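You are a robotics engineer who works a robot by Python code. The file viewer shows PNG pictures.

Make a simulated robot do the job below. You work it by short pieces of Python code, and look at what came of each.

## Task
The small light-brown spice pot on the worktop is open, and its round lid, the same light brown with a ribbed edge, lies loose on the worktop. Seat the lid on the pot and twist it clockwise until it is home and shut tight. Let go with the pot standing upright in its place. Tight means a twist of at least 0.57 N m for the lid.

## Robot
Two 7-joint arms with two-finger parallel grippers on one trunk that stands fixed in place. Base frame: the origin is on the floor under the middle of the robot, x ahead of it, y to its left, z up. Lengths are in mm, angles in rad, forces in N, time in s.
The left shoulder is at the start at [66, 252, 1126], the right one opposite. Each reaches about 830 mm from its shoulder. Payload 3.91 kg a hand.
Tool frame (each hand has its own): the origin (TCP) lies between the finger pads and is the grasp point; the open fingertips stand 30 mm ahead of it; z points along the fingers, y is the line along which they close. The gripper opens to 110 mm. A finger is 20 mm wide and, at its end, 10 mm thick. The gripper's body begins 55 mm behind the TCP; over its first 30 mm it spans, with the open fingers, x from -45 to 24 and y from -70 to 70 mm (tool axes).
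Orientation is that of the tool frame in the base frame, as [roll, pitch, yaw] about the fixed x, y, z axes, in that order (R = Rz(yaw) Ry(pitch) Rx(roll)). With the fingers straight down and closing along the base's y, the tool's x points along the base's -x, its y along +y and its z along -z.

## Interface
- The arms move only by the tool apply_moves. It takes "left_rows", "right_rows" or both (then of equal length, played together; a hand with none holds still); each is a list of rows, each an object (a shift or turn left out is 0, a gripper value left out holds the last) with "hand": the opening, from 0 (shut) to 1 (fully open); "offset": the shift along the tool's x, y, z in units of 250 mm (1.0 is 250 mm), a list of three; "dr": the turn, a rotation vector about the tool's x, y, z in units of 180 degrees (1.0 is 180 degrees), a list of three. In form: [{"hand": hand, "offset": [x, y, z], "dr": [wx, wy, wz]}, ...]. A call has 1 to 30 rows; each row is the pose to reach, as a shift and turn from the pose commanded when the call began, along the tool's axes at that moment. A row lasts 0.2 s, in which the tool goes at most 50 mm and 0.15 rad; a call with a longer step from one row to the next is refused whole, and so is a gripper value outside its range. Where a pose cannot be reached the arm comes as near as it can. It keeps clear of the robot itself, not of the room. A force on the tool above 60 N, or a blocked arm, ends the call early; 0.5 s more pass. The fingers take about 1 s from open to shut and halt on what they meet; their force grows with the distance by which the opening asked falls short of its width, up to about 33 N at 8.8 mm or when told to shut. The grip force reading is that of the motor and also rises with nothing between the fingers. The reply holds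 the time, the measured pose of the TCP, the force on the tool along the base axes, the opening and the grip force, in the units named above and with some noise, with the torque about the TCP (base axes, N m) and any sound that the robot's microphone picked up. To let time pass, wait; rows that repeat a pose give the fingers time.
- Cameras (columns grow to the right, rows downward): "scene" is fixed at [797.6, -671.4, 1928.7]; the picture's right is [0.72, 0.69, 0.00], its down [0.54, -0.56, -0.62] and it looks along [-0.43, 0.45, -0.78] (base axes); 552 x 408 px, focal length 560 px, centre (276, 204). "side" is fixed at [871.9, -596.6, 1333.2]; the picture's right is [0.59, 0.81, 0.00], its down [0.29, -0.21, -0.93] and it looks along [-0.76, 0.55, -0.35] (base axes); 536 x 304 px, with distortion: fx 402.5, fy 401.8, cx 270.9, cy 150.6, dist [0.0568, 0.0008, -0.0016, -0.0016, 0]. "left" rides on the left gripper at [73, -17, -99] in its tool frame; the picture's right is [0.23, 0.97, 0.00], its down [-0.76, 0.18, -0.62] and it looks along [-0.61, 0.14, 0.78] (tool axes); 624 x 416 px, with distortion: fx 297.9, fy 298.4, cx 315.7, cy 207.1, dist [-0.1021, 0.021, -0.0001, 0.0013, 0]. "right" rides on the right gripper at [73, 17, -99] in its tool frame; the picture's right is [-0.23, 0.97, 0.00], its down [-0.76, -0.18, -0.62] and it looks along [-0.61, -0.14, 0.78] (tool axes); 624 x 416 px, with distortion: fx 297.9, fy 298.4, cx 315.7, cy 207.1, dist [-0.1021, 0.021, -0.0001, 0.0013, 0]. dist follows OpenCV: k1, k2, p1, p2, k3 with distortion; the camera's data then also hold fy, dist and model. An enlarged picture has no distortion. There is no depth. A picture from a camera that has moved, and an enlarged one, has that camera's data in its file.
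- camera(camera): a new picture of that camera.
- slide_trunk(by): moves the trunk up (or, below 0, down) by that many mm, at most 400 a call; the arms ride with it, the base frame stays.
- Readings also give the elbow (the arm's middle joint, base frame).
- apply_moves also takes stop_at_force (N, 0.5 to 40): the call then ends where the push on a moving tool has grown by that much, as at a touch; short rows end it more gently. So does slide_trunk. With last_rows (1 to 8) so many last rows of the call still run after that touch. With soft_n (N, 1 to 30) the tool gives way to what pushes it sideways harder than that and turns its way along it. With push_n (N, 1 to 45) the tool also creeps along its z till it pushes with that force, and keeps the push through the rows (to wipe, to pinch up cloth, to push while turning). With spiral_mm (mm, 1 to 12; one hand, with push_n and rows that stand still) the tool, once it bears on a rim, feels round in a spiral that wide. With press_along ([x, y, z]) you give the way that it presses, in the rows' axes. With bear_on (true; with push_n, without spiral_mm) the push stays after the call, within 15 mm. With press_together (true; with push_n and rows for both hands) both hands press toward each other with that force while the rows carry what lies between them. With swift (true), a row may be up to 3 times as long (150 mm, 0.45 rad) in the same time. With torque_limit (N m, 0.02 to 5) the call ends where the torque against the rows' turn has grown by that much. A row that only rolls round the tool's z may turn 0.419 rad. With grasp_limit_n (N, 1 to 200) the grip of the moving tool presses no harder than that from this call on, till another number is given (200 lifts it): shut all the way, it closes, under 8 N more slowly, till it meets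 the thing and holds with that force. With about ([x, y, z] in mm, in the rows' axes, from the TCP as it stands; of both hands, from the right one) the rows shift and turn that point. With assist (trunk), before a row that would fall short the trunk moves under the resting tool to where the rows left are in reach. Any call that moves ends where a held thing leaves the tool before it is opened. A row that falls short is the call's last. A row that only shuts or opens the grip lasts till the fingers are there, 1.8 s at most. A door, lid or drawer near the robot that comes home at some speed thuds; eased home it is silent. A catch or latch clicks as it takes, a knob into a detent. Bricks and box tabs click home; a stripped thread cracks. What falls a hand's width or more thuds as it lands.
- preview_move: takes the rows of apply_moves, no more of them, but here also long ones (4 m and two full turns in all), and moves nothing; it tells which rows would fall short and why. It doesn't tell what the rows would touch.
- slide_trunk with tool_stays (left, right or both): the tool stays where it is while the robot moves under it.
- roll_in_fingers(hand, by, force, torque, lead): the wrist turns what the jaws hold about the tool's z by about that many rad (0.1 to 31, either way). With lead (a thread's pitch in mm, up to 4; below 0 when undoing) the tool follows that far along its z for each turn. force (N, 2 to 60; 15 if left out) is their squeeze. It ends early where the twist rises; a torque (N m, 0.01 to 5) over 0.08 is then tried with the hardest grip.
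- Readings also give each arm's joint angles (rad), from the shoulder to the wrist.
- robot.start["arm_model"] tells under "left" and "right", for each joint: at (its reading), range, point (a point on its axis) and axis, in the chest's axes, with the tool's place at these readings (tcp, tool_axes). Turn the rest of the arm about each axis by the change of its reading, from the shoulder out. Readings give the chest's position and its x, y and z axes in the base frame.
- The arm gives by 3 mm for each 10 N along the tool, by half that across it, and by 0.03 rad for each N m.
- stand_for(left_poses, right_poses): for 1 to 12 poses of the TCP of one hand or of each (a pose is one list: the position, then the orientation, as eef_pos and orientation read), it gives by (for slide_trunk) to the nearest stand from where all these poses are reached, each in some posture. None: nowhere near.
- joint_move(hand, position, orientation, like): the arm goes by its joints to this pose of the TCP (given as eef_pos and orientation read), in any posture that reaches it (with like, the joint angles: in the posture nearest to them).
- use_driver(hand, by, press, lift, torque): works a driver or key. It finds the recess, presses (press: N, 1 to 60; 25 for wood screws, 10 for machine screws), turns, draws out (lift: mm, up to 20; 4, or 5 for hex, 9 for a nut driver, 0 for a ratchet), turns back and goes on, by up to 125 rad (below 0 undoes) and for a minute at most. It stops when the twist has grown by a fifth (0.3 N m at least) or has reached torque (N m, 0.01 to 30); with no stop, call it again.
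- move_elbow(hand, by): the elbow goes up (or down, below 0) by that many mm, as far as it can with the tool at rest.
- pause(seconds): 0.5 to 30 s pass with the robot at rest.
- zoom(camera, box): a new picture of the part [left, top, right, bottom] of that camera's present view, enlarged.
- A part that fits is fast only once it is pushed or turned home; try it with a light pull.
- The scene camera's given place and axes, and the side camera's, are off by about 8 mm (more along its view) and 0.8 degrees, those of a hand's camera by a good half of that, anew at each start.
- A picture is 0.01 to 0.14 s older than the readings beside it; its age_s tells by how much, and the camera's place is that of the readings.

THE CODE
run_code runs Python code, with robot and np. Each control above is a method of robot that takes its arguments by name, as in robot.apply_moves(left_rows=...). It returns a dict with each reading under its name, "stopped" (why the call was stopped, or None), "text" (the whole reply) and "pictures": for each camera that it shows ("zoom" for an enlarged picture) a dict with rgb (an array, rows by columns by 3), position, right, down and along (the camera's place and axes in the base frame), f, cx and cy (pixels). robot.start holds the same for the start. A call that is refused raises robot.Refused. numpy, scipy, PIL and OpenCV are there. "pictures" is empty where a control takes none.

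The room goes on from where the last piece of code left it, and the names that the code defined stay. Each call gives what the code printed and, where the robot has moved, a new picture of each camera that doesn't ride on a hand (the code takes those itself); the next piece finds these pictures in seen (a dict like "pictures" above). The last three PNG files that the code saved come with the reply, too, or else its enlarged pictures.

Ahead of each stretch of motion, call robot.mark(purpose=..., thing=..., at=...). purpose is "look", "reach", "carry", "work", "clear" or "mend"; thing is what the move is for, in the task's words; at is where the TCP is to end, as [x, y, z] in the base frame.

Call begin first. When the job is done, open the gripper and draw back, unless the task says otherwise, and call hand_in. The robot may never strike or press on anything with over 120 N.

Request:
begin()

```text
The code runs in /workdir/runs/start0.
clock: 0.0
left_eef_pos: [364.4, -32.4, 1268.3]
left_orientation: [-3.141, 0.001, -3.139]
left_ft_force: [0.7, 0.2, 0.0]
left_wrist_torque: [0.03, 0.0, 0.04]
left_width: 110.2
left_finger_force: 0.1
left_joint angles: [2.616, 0.049, -1.187, 1.4, 2.112, -2.011, 1.588]
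left_elbow: [342.6, 239.5, 1313.4]
right_eef_pos: [353.9, -373.2, 1235.3]
right_orientation: [-3.141, 0.001, 3.139]
right_ft_force: [0.5, 0.3, -0.7]
right_wrist_torque: [-0.01, 0.0, 0.0]
right_width: 110.2
right_finger_force: 0.0
right_joint angles: [0.391, 2.136, 0.684, 1.852, 2.302, -1.868, 0.627]
right_elbow: [107.1, -522.1, 1317.0]
trunk travel left (down, up): [-390.0, 125.0]
chest position: [48.7, -0.3, 1133.9]
chest axes: [[0.885, 0.0, -0.4656], [0.0, 1.0, 0.0], [0.4656, 0.0, 0.885]]
at 0 s; pictures: scene, side
```

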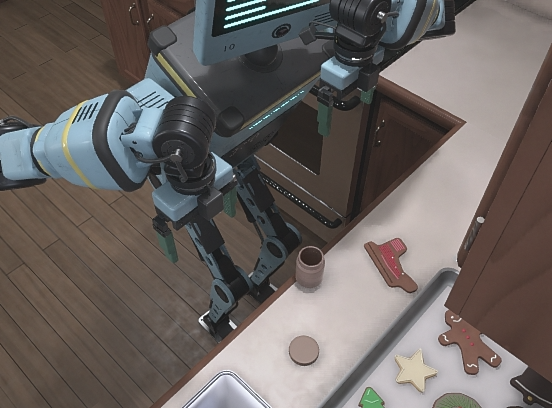

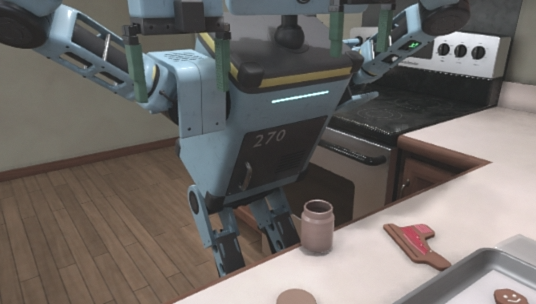

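```python
import numpy as np, json
from PIL import Image
print(robot.start.keys())
for k,v in robot.start.items():
    if k not in('pictures',): print(k,v)
def info(p):
    return {k:(v if k!='rgb' else v.shape) for k,v in p.items()}
for k,p in robot.start['pictures'].items(): print(k,info(p))
z1=robot.zoom(camera='scene',box=[270,235,350,305])['pictures']['zoom']
z2=robot.zoom(camera='scene',box=[265,315,345,385])['pictures']['zoom']
z3=robot.zoom(camera='side',box=[280,190,360,265])['pictures']['zoom']
for z in (z1,z2,z3): print(info(z))
```

```text
dict_keys(['stopped', 'text', 'clock', 'left_eef_pos', 'left_orientation', 'left_ft_force', 'left_wrist_torque', 'left_width', 'left_finger_force', 'left_joint angles', 'left_elbow', 'right_eef_pos', 'right_orientation', 'right_ft_force', 'right_wrist_torque', 'right_width', 'right_finger_force', 'right_joint angles', 'right_elbow', 'trunk travel left (down, up)', 'chest position', 'chest axes', 'pictures', 'arm_model'])
stopped None
text clock: 0.0
left_eef_pos: [364.4, -32.4, 1268.3]
left_orientation: [-3.141, 0.001, -3.139]
left_ft_force: [0.7, 0.2, 0.0]
left_wrist_torque: [0.03, 0.0, 0.04]
left_width: 110.2
left_finger_force: 0.1
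left_joint angles: [2.616, 0.049, -1.187, 1.4, 2.112, -2.011, 1.588]
left_elbow: [342.6, 239.5, 1313.4]
right_eef_pos: [353.9, -373.2, 1235.3]
right_orientation: [-3.141, 0.001, 3.139]
right_ft_force: [0.5, 0.3, -0.7]
right_wrist_torque: [-0.01, 0.0, 0.0]
right_width: 110.2
right_finger_force: 0.0
right_joint angles: [0.391, 2.136, 0.684, 1.852, 2.302, -1.868, 0.627]
right_elbow: [107.1, -522.1, 1317.0]
trunk travel left (down, up): [-390.0, 125.0]
chest position: [48.7, -0.3, 1133.9]
chest axes: [[0.885, 0.0, -0.4656], [0.0, 1.0, 0.0], [0.4656, 0.0, 0.885]]
clock 0.0
left_eef_pos [364.4, -32.4, 1268.3]
left_orientation [-3.141, 0.001, -3.139]
left_ft_force [0.7, 0.2, 0.0]
left_wrist_torque [0.03, 0.0, 0.04]
left_width 110.2
left_finger_force 0.1
left_joint angles [2.616, 0.049, -1.187, 1.4, 2.112, -2.011, 1.588]
left_elbow [342.6, 239.5, 1313.4]
right_eef_pos [353.9, -373.2, 1235.3]
right_orientation [-3.141, 0.001, 3.139]
right_ft_force [0.5, 0.3, -0.7]
right_wrist_torque [-0.01, 0.0, 0.0]
right_width 110.2
right_finger_force 0.0
right_joint angles [0.391, 2.136, 0.684, 1.852, 2.302, -1.868, 0.627]
right_elbow [107.1, -522.1, 1317.0]
trunk travel left (down, up) [-390.0, 125.0]
chest position [48.7, -0.3, 1133.9]
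chest axes [[0.885, 0.0, -0.4656], [0.0, 1.0, 0.0], [0.4656, 0.0, 0.885]]
arm_model {'left': {'at': [2.61625, 0.04869, -1.18752, 1.39975, 2.11115, -2.0101, 1.58808], 'range': [[-1.15192, 2.96706], [-0.40143, 2.56563], [-2.56563, 2.56563], [0.03491, 2.51327], [-2.86234, 2.86234], [-2.00713, 2.00713], [-3.00197, 3.00197]], 'point': [[20.0, 182.0, 0.0], [20.0, 252.0, 0.0], [70.0, 256.9, 86.3], [177.7, 240.4, 294.4], [173.3, 157.7, 355.2], [129.2, -31.3, 432.5], [154.8, -31.3, 383.9]], 'axis': [[0.0, -1.0, 0.0], [-0.8651, 0.0, 0.5016], [-0.501, -0.0487, -0.8641], [0.8115, -0.3735, -0.4494], [0.2112, 0.9045, -0.3704], [-0.8847, 0.0158, -0.4659], [-0.4659, 0.0009, 0.8848]], 'slides': [False, False, False, False, False, False, False], 'tcp': [217.7, -31.5, 264.4], 'tool_axes': [[-0.8848, -0.0015, -0.4659], [-0.0009, 1.0, -0.0015], [0.4659, -0.0009, -0.8848]]}, 'right': {'at': [0.39095, 2.13558, 0.68382, 1.85232, 2.30261, -1.8675, 0.62588], 'range': [[-1.15192, 2.96706], [-0.40143, 2.56563], [-2.56563, 2.56563], [0.03491, 2.51327], [-2.86234, 2.86234], [-2.00713, 2.00713], [-3.00197, 3.00197]], 'point': [[20.0, -182.0, 0.0], [20.0, -252.0, 0.0], [-0.4, -336.3, 49.4], [-32.5, -523.0, 188.4], [20.0, -489.5, 270.2], [134.8, -372.6, 399.7], [160.5, -372.6, 351.1]], 'axis': [[0.0, -1.0, 0.0], [-0.9246, 0.0, -0.381], [-0.204, -0.8447, 0.4949], [-0.8336, 0.4149, 0.3646], [0.5498, 0.5595, 0.6202], [0.5174, -0.811, 0.273], [0.4663, -0.0003, -0.8846]], 'slides': [False, False, False, False, False, False, False], 'tcp': [223.4, -372.6, 231.7], 'tool_axes': [[-0.8846, 0.0009, -0.4663], [0.001, 1.0, 0.0002], [0.4663, -0.0003, -0.8846]]}}
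scene {'position': array([ 797.6, -671.4, 1928.7]), 'right': array([0.7223, 0.6916, 0.    ]), 'down': array([ 0.5408, -0.5649, -0.6232]), 'along': array([-0.431 ,  0.4501, -0.7821]), 'f': 560.5, 'cx': 276.0, 'cy': 204.0, 'age_s': 0.053, 'rgb': (408, 552, 3)}
right {'position': array([ 279.5, -356.5, 1335.4]), 'right': array([2.276e-01, 9.737e-01, 2.000e-04]), 'down': array([ 0.7608, -0.178 ,  0.6241]), 'along': array([ 0.6077, -0.1419, -0.7814]), 'f': 297.9, 'cx': 315.7, 'cy': 207.1, 'fy': 298.4, 'dist': array([-1.021e-01,  2.100e-02, -1.000e-04,  1.300e-03,  0.000e+00]), 'model': 'radial', 'age_s': 0.045, 'rgb': (416, 624, 3)}
left {'position': array([ 289.6,  -47.5, 1367.6]), 'right': array([-2.283e-01,  9.736e-01, -8.000e-04]), 'down': array([0.7612, 0.1791, 0.6233]), 'along': array([ 0.607 ,  0.1418, -0.782 ]), 'f': 297.9, 'cx': 315.7, 'cy': 207.1, 'fy': 298.4, 'dist': array([-1.021e-01,  2.100e-02, -1.000e-04,  1.300e-03,  0.000e+00]), 'model': 'radial', 'age_s': 0.042, 'rgb': (416, 624, 3)}
side {'position': array([ 871.9, -596.6, 1333.2]), 'right': array([0.5871, 0.8095, 0.    ]), 'down': array([ 0.2874, -0.2084, -0.9349]), 'along': array([-0.7568,  0.5489, -0.355 ]), 'f': 402.5, 'cx': 270.9, 'cy': 150.6, 'fy': 401.8, 'dist': array([ 0.0568,  0.0008, -0.0016, -0.0016,  0.    ]), 'model': 'radial', 'age_s': 0.032, 'rgb': (304, 536, 3)}
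{'position': array([ 797.6, -671.4, 1928.7]), 'right': array([0.7223, 0.6916, 0.    ]), 'down': array([ 0.5408, -0.5649, -0.6232]), 'along': array([-0.431 ,  0.4501, -0.7821]), 'f': 3266.8, 'cx': 77.8, 'cy': -180.7, 'age_s': 0.053, 'rgb': (408, 552, 3)}
{'position': array([ 797.6, -671.4, 1928.7]), 'right': array([0.7223, 0.6916, 0.    ]), 'down': array([ 0.5408, -0.5649, -0.6232]), 'along': array([-0.431 ,  0.4501, -0.7821]), 'f': 3266.8, 'cx': 107.0, 'cy': -647.0, 'age_s': 0.053, 'rgb': (408, 552, 3)}
{'position': array([ 871.9, -596.6, 1333.2]), 'right': array([0.5871, 0.8095, 0.    ]), 'down': array([ 0.2874, -0.2084, -0.9349]), 'along': array([-0.7568,  0.5489, -0.355 ]), 'f': 1646.8, 'cx': 67.4, 'cy': -161.2, 'age_s': 0.032, 'rgb': (306, 536, 3)}
at 0 s; pictures: 002_zoom.png, 003_zoom.png, 004_zoom.png
```

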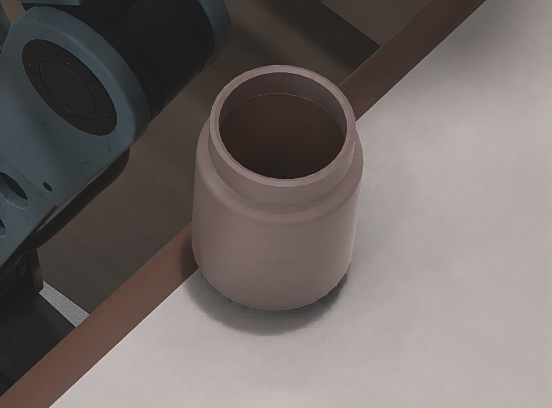

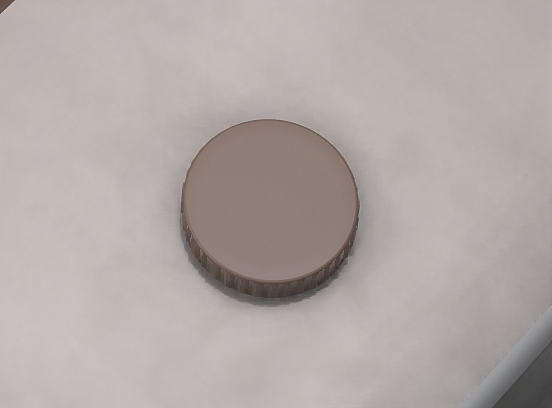

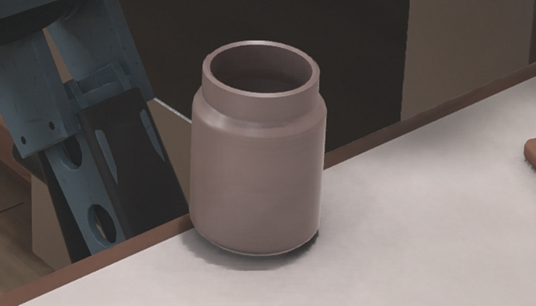

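```python
pl=robot.camera(camera='left')['pictures']['left']
pr=robot.camera(camera='right')['pictures']['right']
Image.fromarray(pl['rgb']).save('l.png');Image.fromarray(pr['rgb']).save('r.png')
z4=robot.zoom(camera='side',box=[255,250,345,304])['pictures']['zoom']
Image.fromarray(z4['rgb']).save('z4.png')
print(info(z4))
```

```text
{'position': array([ 871.9, -596.6, 1333.2]), 'right': array([0.5871, 0.8095, 0.    ]), 'down': array([ 0.2874, -0.2084, -0.9349]), 'along': array([-0.7568,  0.5489, -0.355 ]), 'f': 2306.5, 'cx': 101.5, 'cy': -568.7, 'age_s': 0.032, 'rgb': (306, 536, 3)}
at 0 s; pictures: l.png, r.png, z4.png
```

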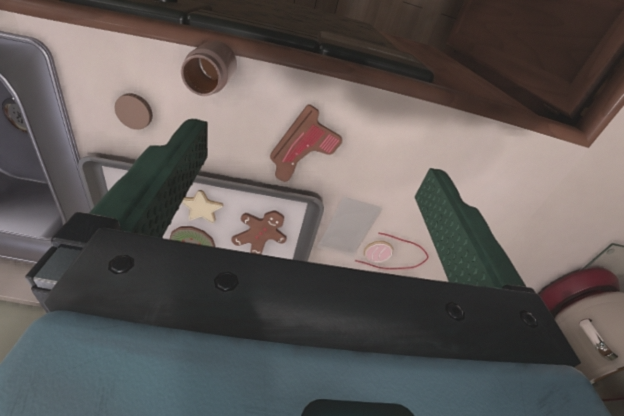

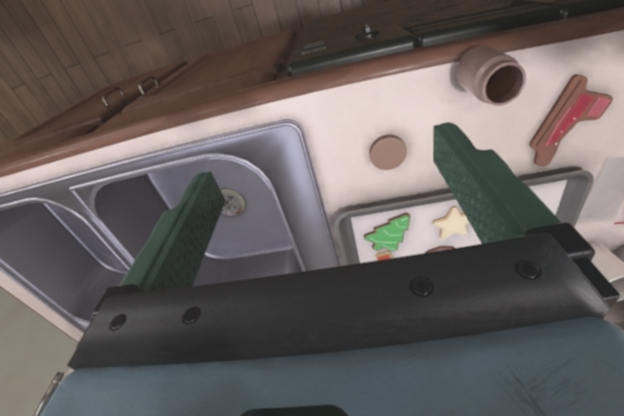

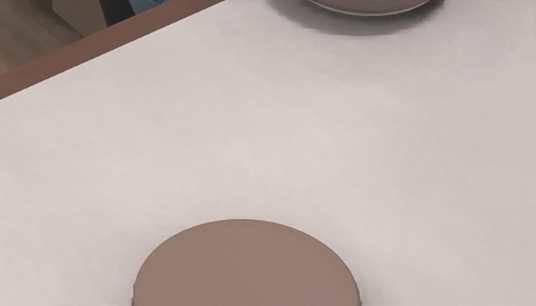

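```python
zl1=robot.zoom(camera='left',box=[163,35,253,100])['pictures']['zoom']
zl2=robot.zoom(camera='left',box=[88,80,178,140])['pictures']['zoom']
zr1=robot.zoom(camera='right',box=[440,40,540,110])['pictures']['zoom']
zr2=robot.zoom(camera='right',box=[340,120,440,185])['pictures']['zoom']
for z in (zl1,zl2,zr1,zr2): print(info(z))
Image.fromarray(np.vstack([zl1['rgb'],zl2['rgb']])).save('zl.png')
Image.fromarray(np.vstack([zr1['rgb'],zr2['rgb']])).save('zr.png')
```

```text
{'position': array([ 289.6,  -47.5, 1367.6]), 'right': array([-2.283e-01,  9.736e-01, -8.000e-04]), 'down': array([0.7612, 0.1791, 0.6233]), 'along': array([ 0.607 ,  0.1418, -0.782 ]), 'f': 1667.6, 'cx': 946.7, 'cy': 1023.4, 'age_s': 0.042, 'rgb': (414, 624, 3)}
{'position': array([ 289.6,  -47.5, 1367.6]), 'right': array([-2.283e-01,  9.736e-01, -8.000e-04]), 'down': array([0.7612, 0.1791, 0.6233]), 'along': array([ 0.607 ,  0.1418, -0.782 ]), 'f': 1765.3, 'cx': 1463.9, 'cy': 818.3, 'age_s': 0.042, 'rgb': (414, 624, 3)}
{'position': array([ 279.5, -356.5, 1335.4]), 'right': array([2.276e-01, 9.737e-01, 2.000e-04]), 'down': array([ 0.7608, -0.178 ,  0.6241]), 'along': array([ 0.6077, -0.1419, -0.7814]), 'f': 1505.6, 'cx': -626.3, 'cy': 917.4, 'age_s': 0.045, 'rgb': (414, 624, 3)}
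{'position': array([ 279.5, -356.5, 1335.4]), 'right': array([2.276e-01, 9.737e-01, 2.000e-04]), 'down': array([ 0.7608, -0.178 ,  0.6241]), 'along': array([ 0.6077, -0.1419, -0.7814]), 'f': 1803.3, 'cx': -147.4, 'cy': 543.7, 'age_s': 0.045, 'rgb': (414, 624, 3)}
at 0 s; pictures: zl.png, zr.png
```

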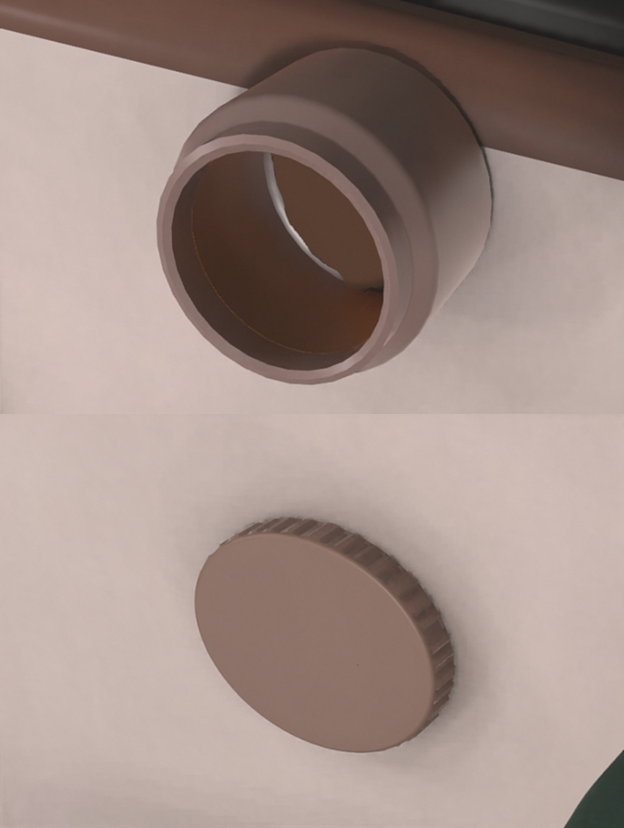

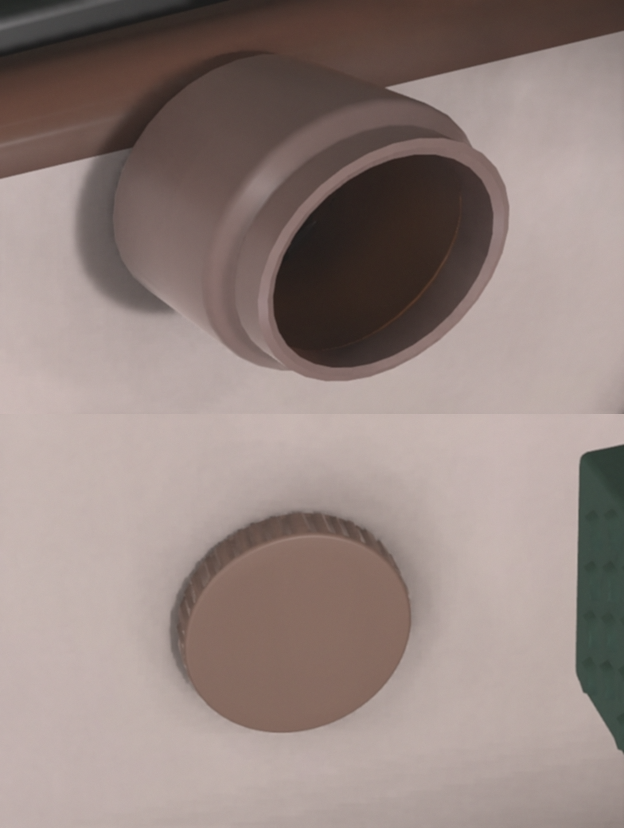

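```python
def ray(p,u,v):
    d=np.array(p['along'])+np.array(p['right'])*(u-p['cx'])/p['f']+np.array(p['down'])*(v-p['cy'])/p.get('fy',p['f'])
    return np.array(p['position'],float),d/np.linalg.norm(d)
def tri(rs):
    A=np.zeros((3,3));b=np.zeros(3)
    for o,d in rs:
        M=np.eye(3)-np.outer(d,d);A+=M;b+=M@o
    x=np.linalg.solve(A,b)
    return x,[np.round((np.eye(3)-np.outer(d,d))@(o-x),1) for o,d in rs]
def proj(p,X):
    X=np.atleast_2d(X)-p['position']
    z=X@p['along']
    return np.stack([p['cx']+p['f']*(X@p['right'])/z,p['cy']+p.get('fy',p['f'])*(X@p['down'])/z],1)
def onz(p,u,v,z):
    o,d=ray(p,u,v);return o+d*(z-o[2])/d[2]
rp=[ray(z1,282.5,125.5),ray(z3,261,69),ray(zl1,278,259),ray(zr1,383,260)]
rl=[ray(z2,270.5,200),ray(zl2,314,228),ray(zr2,298,218)]
print(tri(rp));print(tri(rp[2:]));print(tri(rl));print(tri(rl[1:]))
P=tri(rp)[0];L=tri(rl)[0]
for p,w in((z1,145),(z3,118)):print('rim dia',w*((P-p['position'])@p['along'])/p['f'])
print('body dia',135*((P-[0,0,20]-z3['position'])@z3['along'])/z3['f'])
print('lid dia',177*((L-z2['position'])@z2['along'])/z2['f'])
```

```text
(array([ 417.95643723, -167.51947077,  987.93088751]), [array([ 2.5, -8.1, -5.3]), array([-0.7,  2.6,  4.3]), array([-3.4,  1.9, -1.7]), array([1.6, 3.6, 2.7])])
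(array([ 416.01597395, -164.6444296 ,  991.34491602]), [array([-2.8,  0.3, -1. ]), array([ 2.8, -0.3,  1. ])])
(array([ 523.39770345, -301.19491614,  912.64320935]), [array([-0.4, -5.4, -1.8]), array([-2.9, -0.7, -1.1]), array([3.4, 6.1, 2.9])])
(array([ 517.90263782, -296.24334002,  924.01250351]), [array([-2.9,  0.3, -1.6]), array([ 2.9, -0.3,  1.6])])
rim dia 49.987384006574715
rim dia 50.27520308240256
body dia 58.10027870628179
lid dia 58.48718225226588
at 0 s; pictures: none, as the robot has not moved
```

```python
h1=robot.zoom(camera='scene',box=[100,85,290,275])['pictures']['zoom']
h2=robot.zoom(camera='scene',box=[280,0,440,145])['pictures']['zoom']
h3=robot.zoom(camera='side',box=[90,0,270,110])['pictures']['zoom']
```

```text
at 0 s; pictures: 012_zoom.png, 013_zoom.png, 014_zoom.png
```

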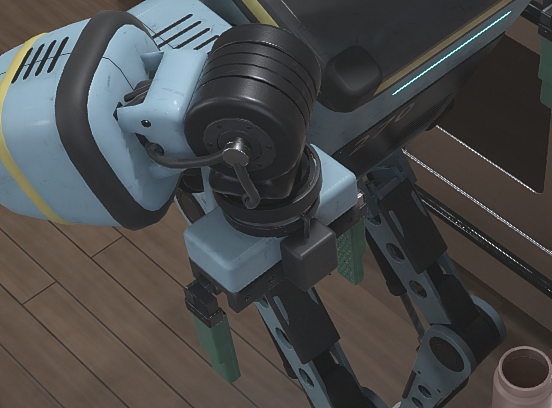

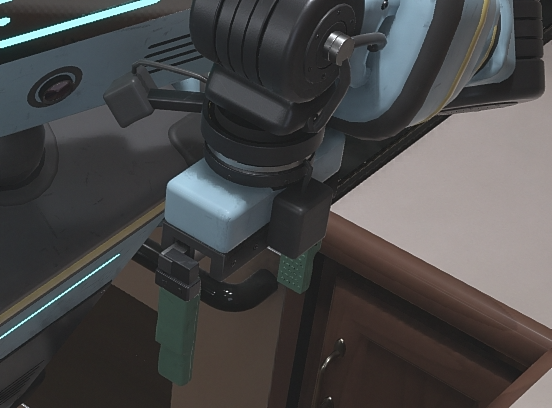

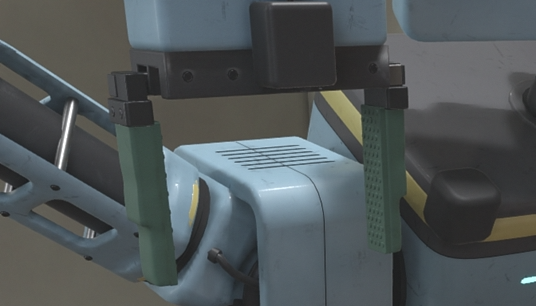

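```python
from scipy.spatial.transform import Rotation as Ro
from PIL import ImageDraw
def Rm(o): return Ro.from_euler('xyz',o).as_matrix()
S=robot.start
def tool2base(st,h,X): return np.array(st[h+'_eef_pos'])+np.atleast_2d(X)@Rm(st[h+'_orientation']).T
tips=np.array([[x,y,30] for y in(-55.1,-65.1,55.1,65.1) for x in(-10,10)])
def draw(p,X,col=(255,0,0),im=None,r=2):
    im=im or Image.fromarray(p['rgb']).copy();d=ImageDraw.Draw(im)
    for u,v in proj(p,X): d.ellipse([u-r,v-r,u+r,v+r],outline=col)
    return im
def Z(c,b): return robot.zoom(camera=c,box=b)['pictures']['zoom']
fr1=Z('right',[150,160,270,240]);fr2=Z('right',[400,110,520,190])
fl1=Z('left',[120,105,240,185]);fl2=Z('left',[380,155,500,235])
Image.fromarray(np.hstack([np.array(draw(p,tool2base(S,'right',tips))) for p in(fr1,fr2)])).save('a.png')
Image.fromarray(np.hstack([np.array(draw(p,tool2base(S,'left',tips))) for p in(fl1,fl2)])).save('b.png')
s1=Z('scene',[150,230,200,270]);s2=Z('scene',[300,105,350,145]);s3=Z('side',[115,80,165,110]);s4=Z('side',[198,70,248,100])
T=np.vstack([tool2base(S,'right',tips),tool2base(S,'left',tips)])
top=np.hstack([np.array(draw(p,T)) for p in(s1,s2)]);bot=np.hstack([np.array(draw(p,T)) for p in(s3,s4)])
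bot=np.pad(bot,((0,0),(0,top.shape[1]-bot.shape[1]),(0,0)))
Image.fromarray(np.vstack([top,bot])).save('c.png')
```

```text
at 0 s; pictures: a.png, b.png, c.png
```

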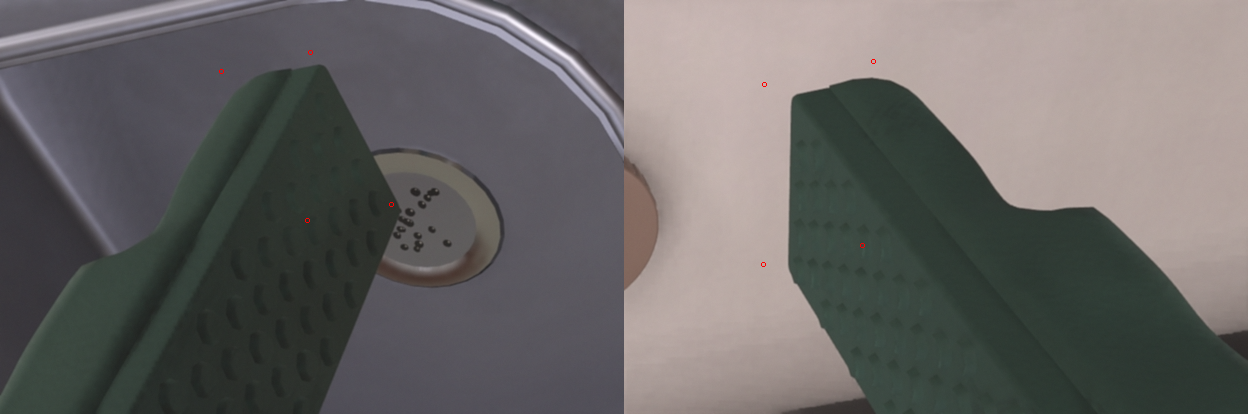

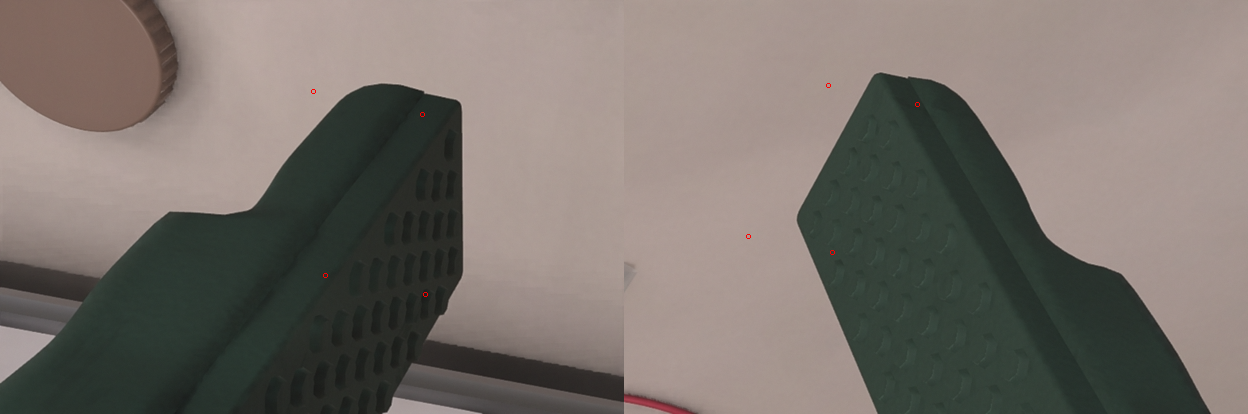

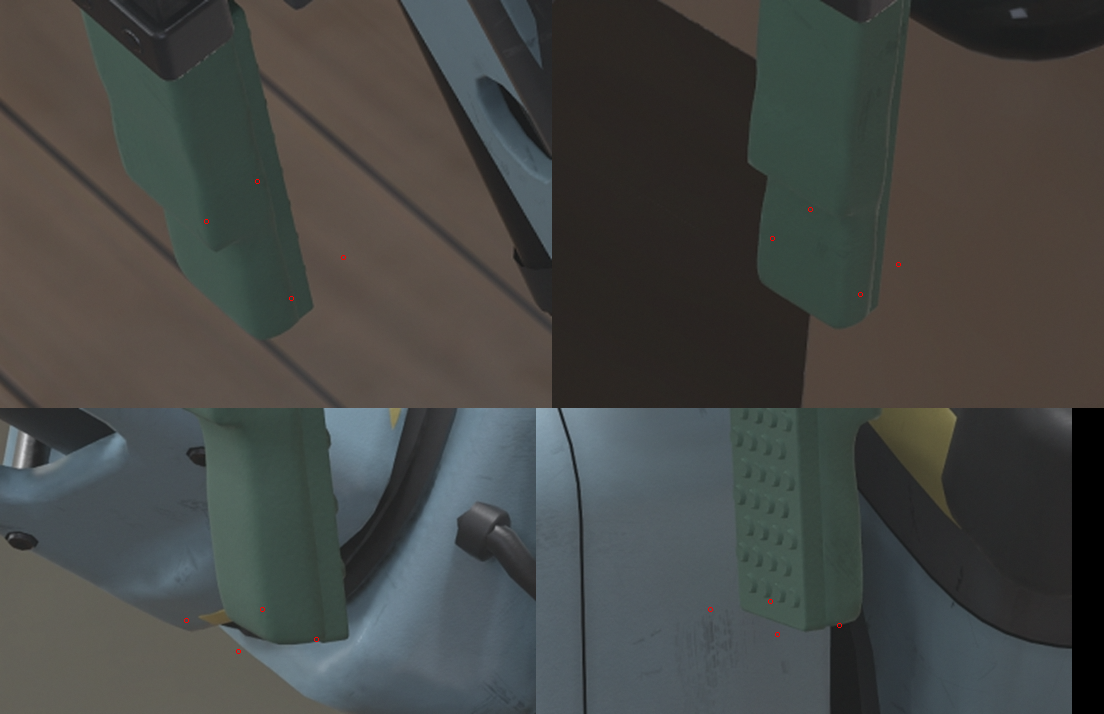

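```python
from scipy.optimize import least_squares
cams=['scene','side','left','right']
def corr(p,e):
    # e: 3 shift (camera axes, mm), 3 rot (camera axes, rad)
    M=np.stack([p['right'],p['down'],p['along']],1)
    q=dict(p);q['position']=np.array(p['position'])+M@e[:3]
    M2=M@Ro.from_rotvec(e[3:]).as_matrix()
    q['right'],q['down'],q['along']=M2.T
    return q
th=np.linspace(0,2*np.pi,720,endpoint=False)
def circ(c,r,n=None):
    t=th if n is None else np.linspace(0,2*np.pi,n,endpoint=False)
    return np.array(c)+r*np.stack([np.cos(t),np.sin(t),0*t],1)
def bbox(p,X):
    q=proj(p,X);return np.array([q[:,0].min(),q[:,0].max(),q[:,1].min(),q[:,1].max()])
tb=lambda h,x,y:tool2base(S,h,[x,y,30])[0]
pts=[('right',fr1,tb('right',10,-55.1),(324,64)),('right',fr1,tb('right',-10,-55.1),(401,211)),
('right',fr2,tb('right',10,55.1),(167,95)),('right',fr2,tb('right',-10,55.1),(165,269)),
('left',fl1,tb('left',10,-55.1),(461,100)),('left',fl1,tb('left',-10,-55.1),(463,277)),
('left',fl2,tb('left',10,55.1),(253,71)),('left',fl2,tb('left',-10,55.1),(172,219)),
('scene',s1,tb('right',-10,-55.1),(314,307)),('scene',s2,tb('left',-10,-55.1),(326,307)),
('side',s3,tb('right',-10,-55.1),(348,230)),('side',s4,tb('right',-10,55.1),(270,223)),('side',s4,tb('right',10,55.1),(206,200))]
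N=np.nan
obs=[('scene',z1,'rim',[210,356,65,186]),('side',z3,'rim',[202,320,41,97]),('left',zl1,'rim',[157,399,135,384]),('right',zr1,'rim',[257,510,139,381]),
('scene',z2,'lid',[182,359,119,283]),('left',zl2,'lid',[195,434,118,338]),('right',zr2,'lid',[185,411,119,318]),('side',z4,'lid',[133,360,219,N]),
('scene',z1,'base',[N,N,N,311]),('side',z3,'base',[190,322,N,255]),('left',zl1,'base',[N,493,47,N]),('right',zr1,'base',[114,N,54,N]),
('scene',z2,'lidb',[N,N,N,298]),('left',zl2,'lidb',[N,456,103,N]),('right',zr2,'lidb',[177,N,98,N])]
def shapes(g):
    px,py,pz,pr,lx,ly,lz,lr,tz,br=g[:10]
    return dict(rim=circ([px,py,pz],pr),lid=circ([lx,ly,lz],lr),base=circ([px,py,tz+3],br),lidb=circ([lx,ly,tz+0.5],lr+0.6))
def res(x):
    E={c:x[6*i:6*i+6] for i,c in enumerate(cams)};sh=shapes(x[24:]);r=[]
    for c in cams:
        s=1 if c in('scene','side') else .55
        r+=list(E[c][:3]/(np.array([5,5,8])*s))+list(E[c][3:]/(0.009*s))
    for c,p,X,uv in pts:
        q=corr(p,E[c]);dist=(X-q['position'])@q['along']
        r+=list((proj(q,X)[0]-uv)*dist/p['f']/(0.35 if c in('left','right') else .7))
    for c,p,n,b in obs:
        q=corr(p,E[c]);dist=(sh[n].mean(0)-q['position'])@q['along']
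        d=(bbox(q,sh[n])-b)*dist/p['f']/(0.35 if n in('rim','lid') else .8)
        r+=list(d[~np.isnan(d)])
    return np.array(r)
x0=np.r_[np.zeros(24),417,-166,990,25,520,-298,920,29,905,29]
sol=least_squares(res,x0,x_scale=np.r_[np.tile([1,1,1,.002,.002,.002],4),np.ones(10)])
np.set_printoptions(suppress=True,precision=3,linewidth=150)
print(sol.x[:24].reshape(4,6));print(sol.x[24:]);print(np.sqrt(np.diag(np.linalg.inv(sol.jac.T@sol.jac)))[24:]);print(np.round(sol.fun,1))
E={c:sol.x[6*i:6*i+6] for i,c in enumerate(cams)}
tz=sol.x[32]
sc=corr(S['pictures']['scene'],E['scene'])
for n,uv in dict(edge1=(152,404),edge2=(465,122),boot1=(364,244),boot2=(402,238),boot3=(414,290),tray=(450,268),tray2=(325,402),sink=(228,371),back=(383,77)).items(): print(n,onz(sc,*uv,tz))
```

```text
[[-0.006  1.626  7.835  0.01   0.004  0.002]
 [-1.63   0.925 -7.85  -0.001 -0.002  0.001]
 [-3.745  0.543  1.366 -0.006 -0.004 -0.001]
 [-1.179 -0.877  1.475  0.001 -0.004 -0.003]]
[ 418.589 -168.533  991.117   24.9    520.562 -300.098  924.036   28.431  913.488   28.862]
[0.666 0.567 0.963 0.103 0.912 0.698 1.258 0.114 1.382 0.34 ]
[-0.   0.3  1.   1.1  0.4  0.2 -0.3  0.2 -1.  -0.1 -0.2  0.1 -1.4  0.2  0.3 -1.2 -0.8 -0.1 -0.4 -0.3  0.3  0.3 -0.8 -0.6 -0.1 -1.1  1.   0.6 -0.1
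 -0.8 -0.6  1.4  0.5 -1.2  0.1  0.4  0.2 -0.4 -0.8  1.1 -0.4  0.5  0.4 -0.5  1.3 -0.4 -0.7  0.  -1.4 -0.2 -0.   0.1 -0.   0.8  1.4 -0.2 -0.3  0.3
 -0.2 -0.2 -0.5  0.2  1.  -0.2 -0.6  0.3  0.9 -1.  -0.5 -0.2 -0.4  0.8  0.1  0.3 -0.6  0.  -0.3  0.6  0.3 -0.4  0.4  0.1 -0.3 -1.2 -0.2 -0.   0.4
 -1.  -0.4 -0.3 -0.3 -0.1 -0.2  0.2]
edge1 [ 389.712 -562.79   913.488]
edge2 [400.422 471.399 913.488]
boot1 [449.362 -22.446 913.488]
boot2 [500.2    48.328 913.488]
boot3 [595.309 -42.903 913.488]
tray [619.814  54.336 913.488]
tray2 [ 612.43  -345.795  913.488]
sink [ 443.774 -426.422  913.488]
back [131.595 473.373 913.488]
at 0 s; pictures: none, as the robot has not moved
```

```python
POT=np.array([418.6,-168.5]);RIM=991.1;LID=np.array([520.6,-300.1]);LTOP=924.0;TZ=913.5
def Rdown(psi): # fingers down, tool x at azimuth psi
    x=np.array([np.cos(psi),np.sin(psi),0]);z=np.array([0,0,-1.]);return np.stack([x,np.cross(z,x),z],1)
def Rside(phi,a):
    h=np.array([np.cos(phi),-np.sin(phi),0]);up=np.array([0,0,1.])
    z=h*np.cos(a)-up*np.sin(a);x=h*np.sin(a)+up*np.cos(a);return np.stack([x,np.cross(z,x),z],1)
def pose(st,h): return np.array(st[h+'_eef_pos'],float),Rm(st[h+'_orientation'])
def row(p0,R0,p,R,hand=None):
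    r={'offset':[float(v) for v in R0.T@(np.array(p)-p0)/250],'dr':[float(v) for v in Ro.from_matrix(R0.T@R).as_rotvec()/np.pi]}
    if hand is not None:r['hand']=float(hand)
    return r
pl0,Rl0=pose(S,'left');pr0,Rr0=pose(S,'right')
for phi in (45,60,75):
    R=Rside(np.radians(phi),np.radians(10));g=np.r_[POT,955]-12*R[:,2]
    r=robot.preview_move(left_rows=[row(pl0,Rl0,g-70*R[:,2]+[0,0,20],R),row(pl0,Rl0,g,R)])
    print(phi,g,r)
for d in (2.0,2.6,3.0):
    r=robot.preview_move(right_rows=[row(pr0,Rr0,np.r_[LID,1000],Rdown(np.pi+d)),row(pr0,Rr0,np.r_[LID,945],Rdown(np.pi+d))])
    print(d,r)
for z in(1350,1400,1450):print(onz(sc,444,305,z),onz(sc,458,255,z))
zz=corr(z1,E['scene']);print(onz(zz,100,305,TZ),onz(zz,120,342,TZ))
```

```text
45 [ 410.244 -160.144  957.084] {'stopped': None, 'text': "left hand would fall short: row 1, 2 (row 1: the arm would meet the robot's body; short by 21.0 mm and 0.192 rad; another posture of the arm reaches the last pose; with assist the robot looks for a place from which the rows are in reach)", 'left hand would fall short': "row 1, 2 (row 1: the arm would meet the robot's body; short by 21.0 mm and 0.192 rad; another posture of the arm reaches the last pose; with assist the robot looks for a place from which the rows are in reach)", 'pictures': {}}
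60 [ 412.691 -158.266  957.084] {'stopped': None, 'text': 'every row is in reach', 'every row is in reach': '', 'pictures': {}}
75 [ 415.541 -157.085  957.084] {'stopped': None, 'text': 'every row is in reach', 'every row is in reach': '', 'pictures': {}}
2.0 {'stopped': None, 'text': 'every row is in reach', 'every row is in reach': '', 'pictures': {}}
2.6 {'stopped': None, 'text': 'every row is in reach', 'every row is in reach': '', 'pictures': {}}
3.0 {'stopped': None, 'text': 'every row is in reach', 'every row is in reach': '', 'pictures': {}}
[ 718.108 -306.575 1350.   ] [ 692.541 -235.888 1350.   ]
[ 724.843 -338.263 1400.   ] [ 701.513 -273.759 1400.   ]
[ 731.578 -369.95  1450.   ] [ 710.485 -311.63  1450.   ]
[ 390.678 -229.174  913.5  ] [ 406.04  -235.212  913.5  ]
at 0 s; pictures: scene, side
```

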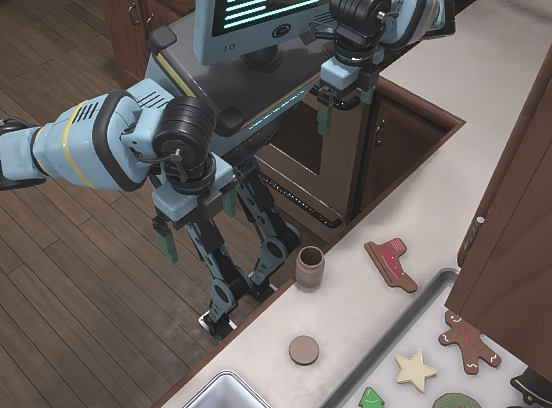

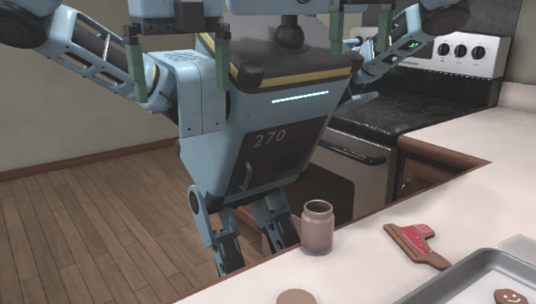

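```python
AM=S['arm_model']
def fk(h,q,st=S):
    m=AM[h];C=np.array(st['chest axes']).T;c=np.array(st['chest position'])
    R=np.eye(3);t=np.zeros(3);P=[]
    for i in range(7):
        p=np.array(m['point'][i]);a=np.array(m['axis'][i]);a=a/np.linalg.norm(a)
        P.append(c+C@(R@p+t))
        Ri=Ro.from_rotvec(a*(q[i]-m['at'][i])).as_matrix()
        t=t+R@(p-Ri@p);R=R@Ri
    return c+C@(R@np.array(m['tcp'])+t),C@R@np.array(m['tool_axes']).T,np.array(P)
print(fk('left',S['left_joint angles'])[:2])
def ik(h,q,p,R,st=S):
    rg=np.array(AM[h]['range']);q0=np.clip(q,rg[:,0]+1e-3,rg[:,1]-1e-3)
    def f(x):
        a,b,_=fk(h,x,st);return np.r_[a-p,300*Ro.from_matrix(R.T@b).as_rotvec(),3*(x-q0)]
    return least_squares(f,q0,bounds=(rg[:,0],rg[:,1])).x
def ease(n,a=3,b=3):
    v=np.minimum(1,np.minimum((np.arange(n)+1)/(a+1),(n-np.arange(n))/(b+1)));return np.cumsum(v)/v.sum()
def bez(Ps,s):
    Ps=[np.array(p,float) for p in Ps]
    while len(Ps)>1: Ps=[a*(1-s)+b*s for a,b in zip(Ps[:-1],Ps[1:])]
    return Ps[0]
def slerp(Ra,Rb,s): return Ra@Ro.from_rotvec(s*Ro.from_matrix(Ra.T@Rb).as_rotvec()).as_matrix()
PHI=np.radians(65);RL=Rside(PHI,np.radians(10));GL=np.r_[POT,955]-12*RL[:,2]
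preL=GL-65*RL[:,2]+[0,0,12]
DR=2.75
preR=np.r_[LID,990]
n=23;ss=ease(n)
Lp=[(bez([pl0,pl0+[10,-10,-100],preL+[-10,25,70],preL],s),slerp(Rl0,RL,s)) for s in ss]
Rp=[(bez([pr0,pr0+[70,25,-50],preR+[0,0,90],preR],s),Rdown(np.pi+DR*s)) for s in ss]
ql=np.array(S['left_joint angles']);qr=np.array(S['right_joint angles'])
for (a,A),(b,B) in zip(Lp+[(GL,RL)]*2,Rp+[(np.r_[LID,945],Rdown(np.pi+DR)),(np.r_[POT,1020],Rdown(np.pi+DR+1))]):
    ql=ik('left',ql,a,A);qr=ik('right',qr,b,B)
    Pl=fk('left',ql)[2];Pr=fk('right',qr)[2]
    print(a.round(),ql.round(2),Pl[3].round(),Pl[5].round(),'|',b.round(),qr[4:].round(2),Pr[3].round())
lrows=[row(pl0,Rl0,p,R) for p,R in Lp]
rrows=[row(pr0,Rr0,p,R,1-0.25*s) for (p,R),s in zip(Rp,ss)]
print(robot.preview_move(left_rows=lrows+[row(pl0,Rl0,GL,RL)]*2,right_rows=rrows+[row(pr0,Rr0,np.r_[LID,945],Rdown(np.pi+DR)),row(pr0,Rr0,np.r_[POT,1020],Rdown(np.pi+DR+1))])['text'])
```

```text
(array([ 364.305,  -31.543, 1266.605]), array([[-1.   , -0.001, -0.001],
       [-0.001,  1.   , -0.   ],
       [ 0.001, -0.   , -1.   ]]))
[ 365.  -33. 1265.] [ 2.61  0.06 -1.19  1.41  2.12 -1.99  1.61] [ 344.  242. 1310.] [ 367.  -29. 1454.] | [ 357. -372. 1233.] [ 2.3  -1.86  0.59] [ 110. -523. 1315.]
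[ 365.  -34. 1257.] [ 2.59  0.08 -1.19  1.44  2.12 -1.95  1.66] [ 349.  249. 1303.] [ 371.  -24. 1447.] | [ 362. -370. 1229.] [ 2.29 -1.85  0.53] [ 115. -523. 1315.]
[ 367.  -35. 1246.] [ 2.55  0.11 -1.19  1.48  2.13 -1.89  1.73] [ 355.  259. 1293.] [ 377.  -15. 1434.] | [ 370. -367. 1223.] [ 2.28 -1.83  0.43] [ 122. -522. 1314.]
[ 368.  -37. 1230.] [ 2.5   0.15 -1.19  1.54  2.13 -1.8   1.82] [ 362.  273. 1279.] [ 385.   -3. 1416.] | [ 381. -363. 1214.] [ 2.26 -1.81  0.3 ] [ 132. -520. 1313.]
[ 369.  -40. 1215.] [ 2.46  0.19 -1.19  1.61  2.13 -1.71  1.91] [ 368.  286. 1264.] [ 391.    9. 1397.] | [ 392. -358. 1204.] [ 2.24 -1.78  0.17] [ 142. -518. 1312.]
[ 370.  -42. 1199.] [ 2.41  0.23 -1.2   1.67  2.11 -1.62  1.99] [ 373.  300. 1248.] [ 395.   20. 1377.] | [ 404. -354. 1194.] [ 2.22 -1.75  0.03] [ 152. -516. 1311.]
[ 371.  -45. 1183.] [ 2.36  0.27 -1.2   1.74  2.09 -1.52  2.07] [ 377.  314. 1232.] [ 398.   31. 1355.] | [ 415. -349. 1183.] [ 2.2  -1.72 -0.1 ] [ 162. -514. 1309.]
[ 372.  -48. 1167.] [ 2.31  0.31 -1.21  1.8   2.06 -1.42  2.15] [ 379.  327. 1216.] [ 400.   42. 1332.] | [ 426. -344. 1171.] [ 2.18 -1.69 -0.23] [ 173. -512. 1307.]
[ 373.  -52. 1152.] [ 2.26  0.35 -1.22  1.86  2.02 -1.32  2.24] [ 380.  340. 1199.] [ 400.   52. 1309.] | [ 437. -339. 1159.] [ 2.16 -1.66 -0.36] [ 184. -509. 1304.]
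[ 374.  -55. 1136.] [ 2.21  0.39 -1.24  1.93  1.96 -1.22  2.33] [ 380.  352. 1183.] [ 398.   61. 1285.] | [ 448. -334. 1147.] [ 2.14 -1.64 -0.49] [ 194. -506. 1301.]
[ 375.  -59. 1121.] [ 2.16  0.42 -1.25  1.99  1.9  -1.11  2.42] [ 379.  363. 1166.] [ 396.   69. 1260.] | [ 458. -330. 1134.] [ 2.12 -1.61 -0.62] [ 205. -503. 1297.]
[ 376.  -62. 1106.] [ 2.11  0.46 -1.28  2.04  1.82 -1.01  2.52] [ 377.  372. 1150.] [ 391.   76. 1235.] | [ 468. -325. 1121.] [ 2.1  -1.58 -0.76] [ 215. -500. 1293.]
[ 377.  -66. 1091.] [ 2.06  0.48 -1.3   2.1   1.72 -0.91  2.64] [ 375.  381. 1135.] [ 386.   82. 1210.] | [ 478. -321. 1108.] [ 2.08 -1.55 -0.89] [ 224. -497. 1288.]
[ 378.  -70. 1076.] [ 2.01  0.5  -1.32  2.14  1.59 -0.82  2.77] [ 372.  387. 1118.] [ 380.   86. 1184.] | [ 486. -317. 1094.] [ 2.06 -1.53 -1.02] [ 234. -494. 1283.]
[ 379.  -74. 1062.] [ 1.94  0.52 -1.34  2.19  1.43 -0.75  2.93] [ 369.  391. 1097.] [ 372.   89. 1159.] | [ 494. -313. 1080.] [ 2.04 -1.5  -1.15] [ 243. -491. 1278.]
[ 380.  -78. 1048.] [ 1.65  0.46 -1.13  2.22  1.22 -0.91  3.  ] [ 357.  374. 1015.] [ 364.   90. 1134.] | [ 501. -310. 1066.] [ 2.02 -1.48 -1.28] [ 251. -489. 1272.]
[ 381.  -82. 1034.] [ 1.38  0.36 -0.95  2.25  1.06 -1.05  3.  ] [328. 345. 939.] [ 355.   90. 1110.] | [ 507. -307. 1052.] [ 2.   -1.45 -1.42] [ 258. -487. 1266.]
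[ 382.  -86. 1021.] [ 1.2   0.28 -0.86  2.27  0.91 -1.1   3.  ] [295. 321. 890.] [ 345.   88. 1087.] | [ 512. -304. 1038.] [ 1.98 -1.43 -1.55] [ 264. -485. 1259.]
[ 383.  -90. 1009.] [ 1.04  0.21 -0.81  2.28  0.79 -1.11  3.  ] [259. 300. 856.] [ 334.   85. 1064.] | [ 516. -302. 1024.] [ 1.96 -1.41 -1.68] [ 270. -484. 1252.]
[384. -94. 997.] [ 0.91  0.15 -0.78  2.29  0.67 -1.08  3.  ] [223. 281. 831.] [ 324.   80. 1043.] | [ 519. -301. 1010.] [ 1.94 -1.39 -1.81] [ 275. -484. 1246.]
[385. -97. 988.] [ 0.82  0.11 -0.76  2.29  0.59 -1.05  3.  ] [196. 266. 817.] [ 316.   75. 1028.] | [ 520. -300. 1000.] [ 1.92 -1.37 -1.91] [ 277. -484. 1241.]
[386. -99. 983.] [ 0.76  0.08 -0.75  2.29  0.54 -1.03  3.  ] [178. 257. 809.] [ 310.   72. 1018.] | [ 521. -300.  993.] [ 1.91 -1.36 -1.97] [ 279. -484. 1237.]
[ 387. -100.  980.] [ 0.73  0.06 -0.75  2.28  0.52 -1.02  3.  ] [168. 252. 806.] [ 307.   70. 1013.] | [ 521. -300.  990.] [ 1.9  -1.36 -2.  ] [ 279. -485. 1235.]
[ 414. -158.  957.] [ 0.77 -0.05 -0.81  2.05  0.47 -0.9   2.95] [180. 212. 813.] [334.  12. 990.] | [ 521. -300.  945.] [ 1.84 -1.27 -1.98] [ 288. -484. 1219.]
[ 414. -158.  957.] [ 0.77 -0.05 -0.81  2.05  0.47 -0.9   2.95] [180. 212. 813.] [334.  12. 990.] | [ 419. -168. 1020.] [ 1.94 -1.37 -2.49] [ 300. -449. 1262.]
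right hand would fall short: row 25 (row 25: joint 2, 7 at its end (1 is at the shoulder); short by 21.0 mm and 0.576 rad; another posture of the arm reaches the last pose; with assist the robot looks for a place from which the rows are in reach)
at 0 s; pictures: scene, side
```

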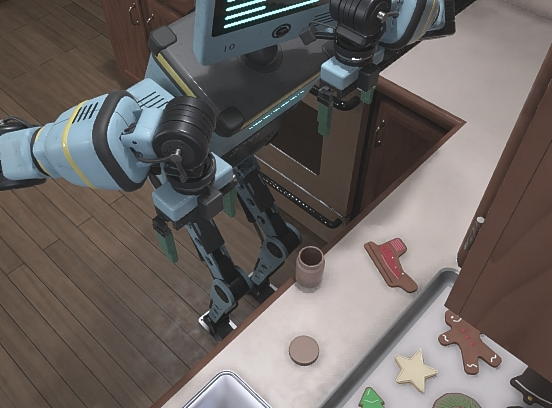

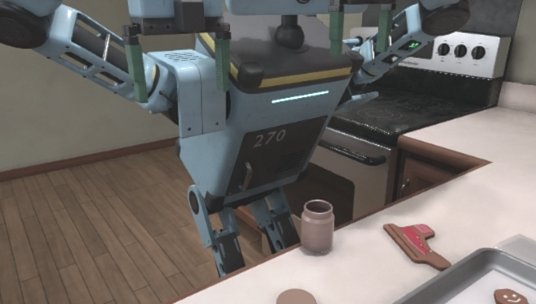

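```python
def ik_el(h,q,p,R,ez,st=S,free=False):
    rg=np.array(AM[h]['range']).copy()
    if free: rg[6]=[-7,7];rg[4]=[-7,7]
    q0=np.clip(q,rg[:,0]+1e-3,rg[:,1]-1e-3)
    def f(x):
        a,b,P=fk(h,x,st);return np.r_[a-p,300*Ro.from_matrix(R.T@b).as_rotvec(),0.1*(P[3,2]-ez),0.1*(x-q0)]
    s=least_squares(f,q0,bounds=(rg[:,0],rg[:,1]));return s.x,np.linalg.norm(s.fun[:6])
for phi in(55,65,80,95,110,120):
    R=Rside(np.radians(phi),np.radians(10));g=np.r_[POT,955]-12*R[:,2]
    for ez in(850,950,1050,1150,1230):
        q,e=ik_el('left',np.array([1.8,.4,-1.2,2.1,.8,-.8,3.3]),g,R,ez,free=True)
        print(phi,ez,q.round(2),round(e,1),fk('left',q)[2][3].round())
```

```text
55 850 [ 1.05  0.12 -1.15  2.08  0.   -0.87  3.71] 0.0 [256. 265. 850.]
55 950 [ 1.5   0.23 -1.53  2.08 -0.15 -0.91  4.33] 0.0 [348. 297. 950.]
55 1050 [ 1.85  0.19 -1.84  2.08 -0.23 -0.98  4.79] 0.0 [ 390.  285. 1050.]
55 1150 [ 2.18  0.04 -2.12  2.08 -0.26 -1.07  5.22] 0.0 [ 399.  241. 1150.]
55 1230 [ 2.45 -0.17 -2.33  2.08 -0.25 -1.16  5.62] 0.0 [ 374.  175. 1230.]
65 850 [ 1.04  0.15 -1.05  2.05  0.35 -0.75  3.41] 0.0 [255. 275. 850.]
65 950 [ 1.48  0.29 -1.47  2.05  0.03 -0.65  4.15] 0.0 [344. 318. 950.]
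65 1050 [ 1.85  0.26 -1.82  2.05 -0.24 -0.69  4.76] 0.0 [ 387.  310. 1050.]
65 1150 [ 2.18  0.12 -2.13  2.05 -0.42 -0.82  5.28] 0.0 [ 399.  268. 1150.]
65 1230 [ 2.45 -0.09 -2.37  2.05 -0.49 -0.99  5.7 ] 0.0 [ 379.  201. 1230.]
80 850 [ 1.03  0.13 -0.91  1.94  0.95 -0.77  2.83] 0.0 [256. 271. 850.]
80 950 [ 1.47  0.33 -1.38  1.94  0.73 -0.37  3.46] 0.0 [340. 330. 950.]
80 1050 [ 1.84  0.33 -1.77  1.94 -0.24 -0.26  4.71] 0.0 [ 383.  330. 1050.]
80 1150 [ 2.18  0.19 -2.13  1.94 -0.87 -0.48  5.62] 0.0 [ 397.  291. 1150.]
80 1230 [ 2.45 -0.03 -2.42  1.94 -0.95 -0.78  6.01] 0.0 [ 382.  221. 1230.]
95 850 [ 1.02  0.02 -0.74  1.77  1.34 -1.03  2.4 ] 0.0 [256. 238. 850.]
95 950 [ 1.47  0.3  -1.29  1.77  1.76 -0.47  2.41] 0.0 [343. 321. 950.]
95 1050 [ 1.84  0.32 -1.72  1.77  2.86 -0.16  1.57] 0.0 [ 383.  328. 1050.]
95 1150 [ 2.18  0.19 -2.13  1.77  4.42 -0.39  0.27] 0.0 [ 397.  291. 1150.]
95 1230 [ 2.45 -0.05 -2.48  1.77  4.78 -0.78  0.19] 0.0 [ 382.  216. 1230.]
110 850 [ 0.98 -0.26 -0.44  1.55  1.34 -1.53  2.13] 0.1 [243. 154. 858.]
110 950 [ 1.47  0.2  -1.2   1.55  2.12 -0.82  2.01] 0.0 [349. 292. 950.]
110 1050 [ 1.84  0.25 -1.69  1.55  2.88 -0.58  1.52] 0.0 [ 388.  305. 1050.]
110 1150 [ 2.18  0.12 -2.16  1.55  3.81 -0.66  0.85] 0.0 [ 399.  267. 1150.]
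110 1230 [ 2.44 -0.14 -2.57  1.55  4.4  -0.99  0.54] 0.1 [ 379.  189. 1224.]
120 850 [ 1.08 -0.3  -0.41  1.38  1.42 -1.67  2.03] 0.3 [265. 143. 879.]
120 950 [ 1.47  0.11 -1.13  1.38  2.18 -1.08  1.89] 0.0 [351. 260. 950.]
120 1050 [ 1.84  0.17 -1.68  1.38  2.88 -0.84  1.49] 0.0 [ 391.  279. 1050.]
120 1150 [ 2.18  0.04 -2.2   1.38  3.68 -0.9   0.97] 0.0 [ 399.  240. 1150.]
120 1230 [ 2.38 -0.17 -2.57  1.38  4.18 -1.12  0.71] 0.3 [ 382.  178. 1206.]
at 0 s; pictures: none, as the robot has not moved
```

```python
PHI=np.radians(72);RL=Rside(PHI,np.radians(10));GL=np.r_[POT,955]-12*RL[:,2]
preL=GL-70*RL[:,2]+[0,0,15]
qB,e=ik_el('left',np.array([2.2,.14,-2.15,2.0,2.5,.7,2.3]),preL,RL,1170);print(preL,qB.round(2),e,fk('left',qB)[2][3])
qG=ik('left',qB,GL,RL);print(qG.round(2),fk('left',qG)[2][3])
q0=np.array(S['left_joint angles'])
for s in np.linspace(0,1,13):
    p,R,P=fk('left',q0+(qB-q0)*s);print(round(s,2),p.round(),R[:,2].round(2),R[:,0].round(2),P[5].round(),P[3].round())
```

```text
[393.646 -91.698 984.239] [ 2.25  0.38 -2.14  2.24  2.56  0.65  2.19] 2.8734154936714123e-05 [ 382.46   350.282 1170.001]
[ 2.16  0.18 -2.11  2.01  2.57  0.64  2.21] [ 398.35   285.356 1143.321]
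0.0 [ 364.  -32. 1267.] [-0. -0. -1.] [-1. -0.  0.] [ 364.  -31. 1457.] [ 343.  240. 1312.]
0.08 [ 366.  -60. 1233.] [-0.05 -0.13 -0.99] [-1.   -0.05  0.06] [ 375.  -35. 1421.] [ 350.  248. 1301.]
0.17 [ 365.  -85. 1201.] [-0.11 -0.26 -0.96] [-0.99 -0.09  0.13] [ 385.  -36. 1384.] [ 356.  257. 1291.]
0.25 [ 363. -107. 1172.] [-0.16 -0.38 -0.91] [-0.96 -0.14  0.23] [ 394.  -34. 1345.] [ 362.  266. 1279.]
0.33 [ 360. -126. 1146.] [-0.21 -0.5  -0.84] [-0.92 -0.18  0.34] [ 400.  -30. 1305.] [ 367.  274. 1268.]
0.42 [ 357. -140. 1122.] [-0.24 -0.61 -0.75] [-0.86 -0.22  0.46] [ 403.  -24. 1264.] [ 372.  283. 1256.]
0.5 [ 356. -150. 1100.] [-0.25 -0.72 -0.65] [-0.78 -0.25  0.58] [ 404.  -14. 1224.] [ 376.  293. 1244.]
0.58 [ 357. -155. 1081.] [-0.23 -0.81 -0.55] [-0.67 -0.28  0.69] [ 401.   -2. 1184.] [ 379.  302. 1232.]
0.67 [ 360. -155. 1062.] [-0.18 -0.88 -0.44] [-0.54 -0.29  0.79] [ 395.   12. 1146.] [ 381.  311. 1220.]
0.75 [ 366. -149. 1044.] [-0.1  -0.93 -0.34] [-0.39 -0.28  0.88] [ 385.   28. 1109.] [ 383.  321. 1207.]
0.83 [ 375. -137. 1025.] [ 0.02 -0.96 -0.26] [-0.24 -0.26  0.94] [ 372.   46. 1075.] [ 383.  331. 1195.]
0.92 [ 384. -118. 1005.] [ 0.15 -0.97 -0.21] [-0.09 -0.22  0.97] [ 355.   66. 1044.] [ 383.  340. 1182.]
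1.0 [394. -92. 984.] [ 0.3  -0.94 -0.17] [ 0.05 -0.17  0.98] [ 336.   86. 1017.] [ 382.  350. 1170.]
at 0 s; pictures: none, as the robot has not moved
```

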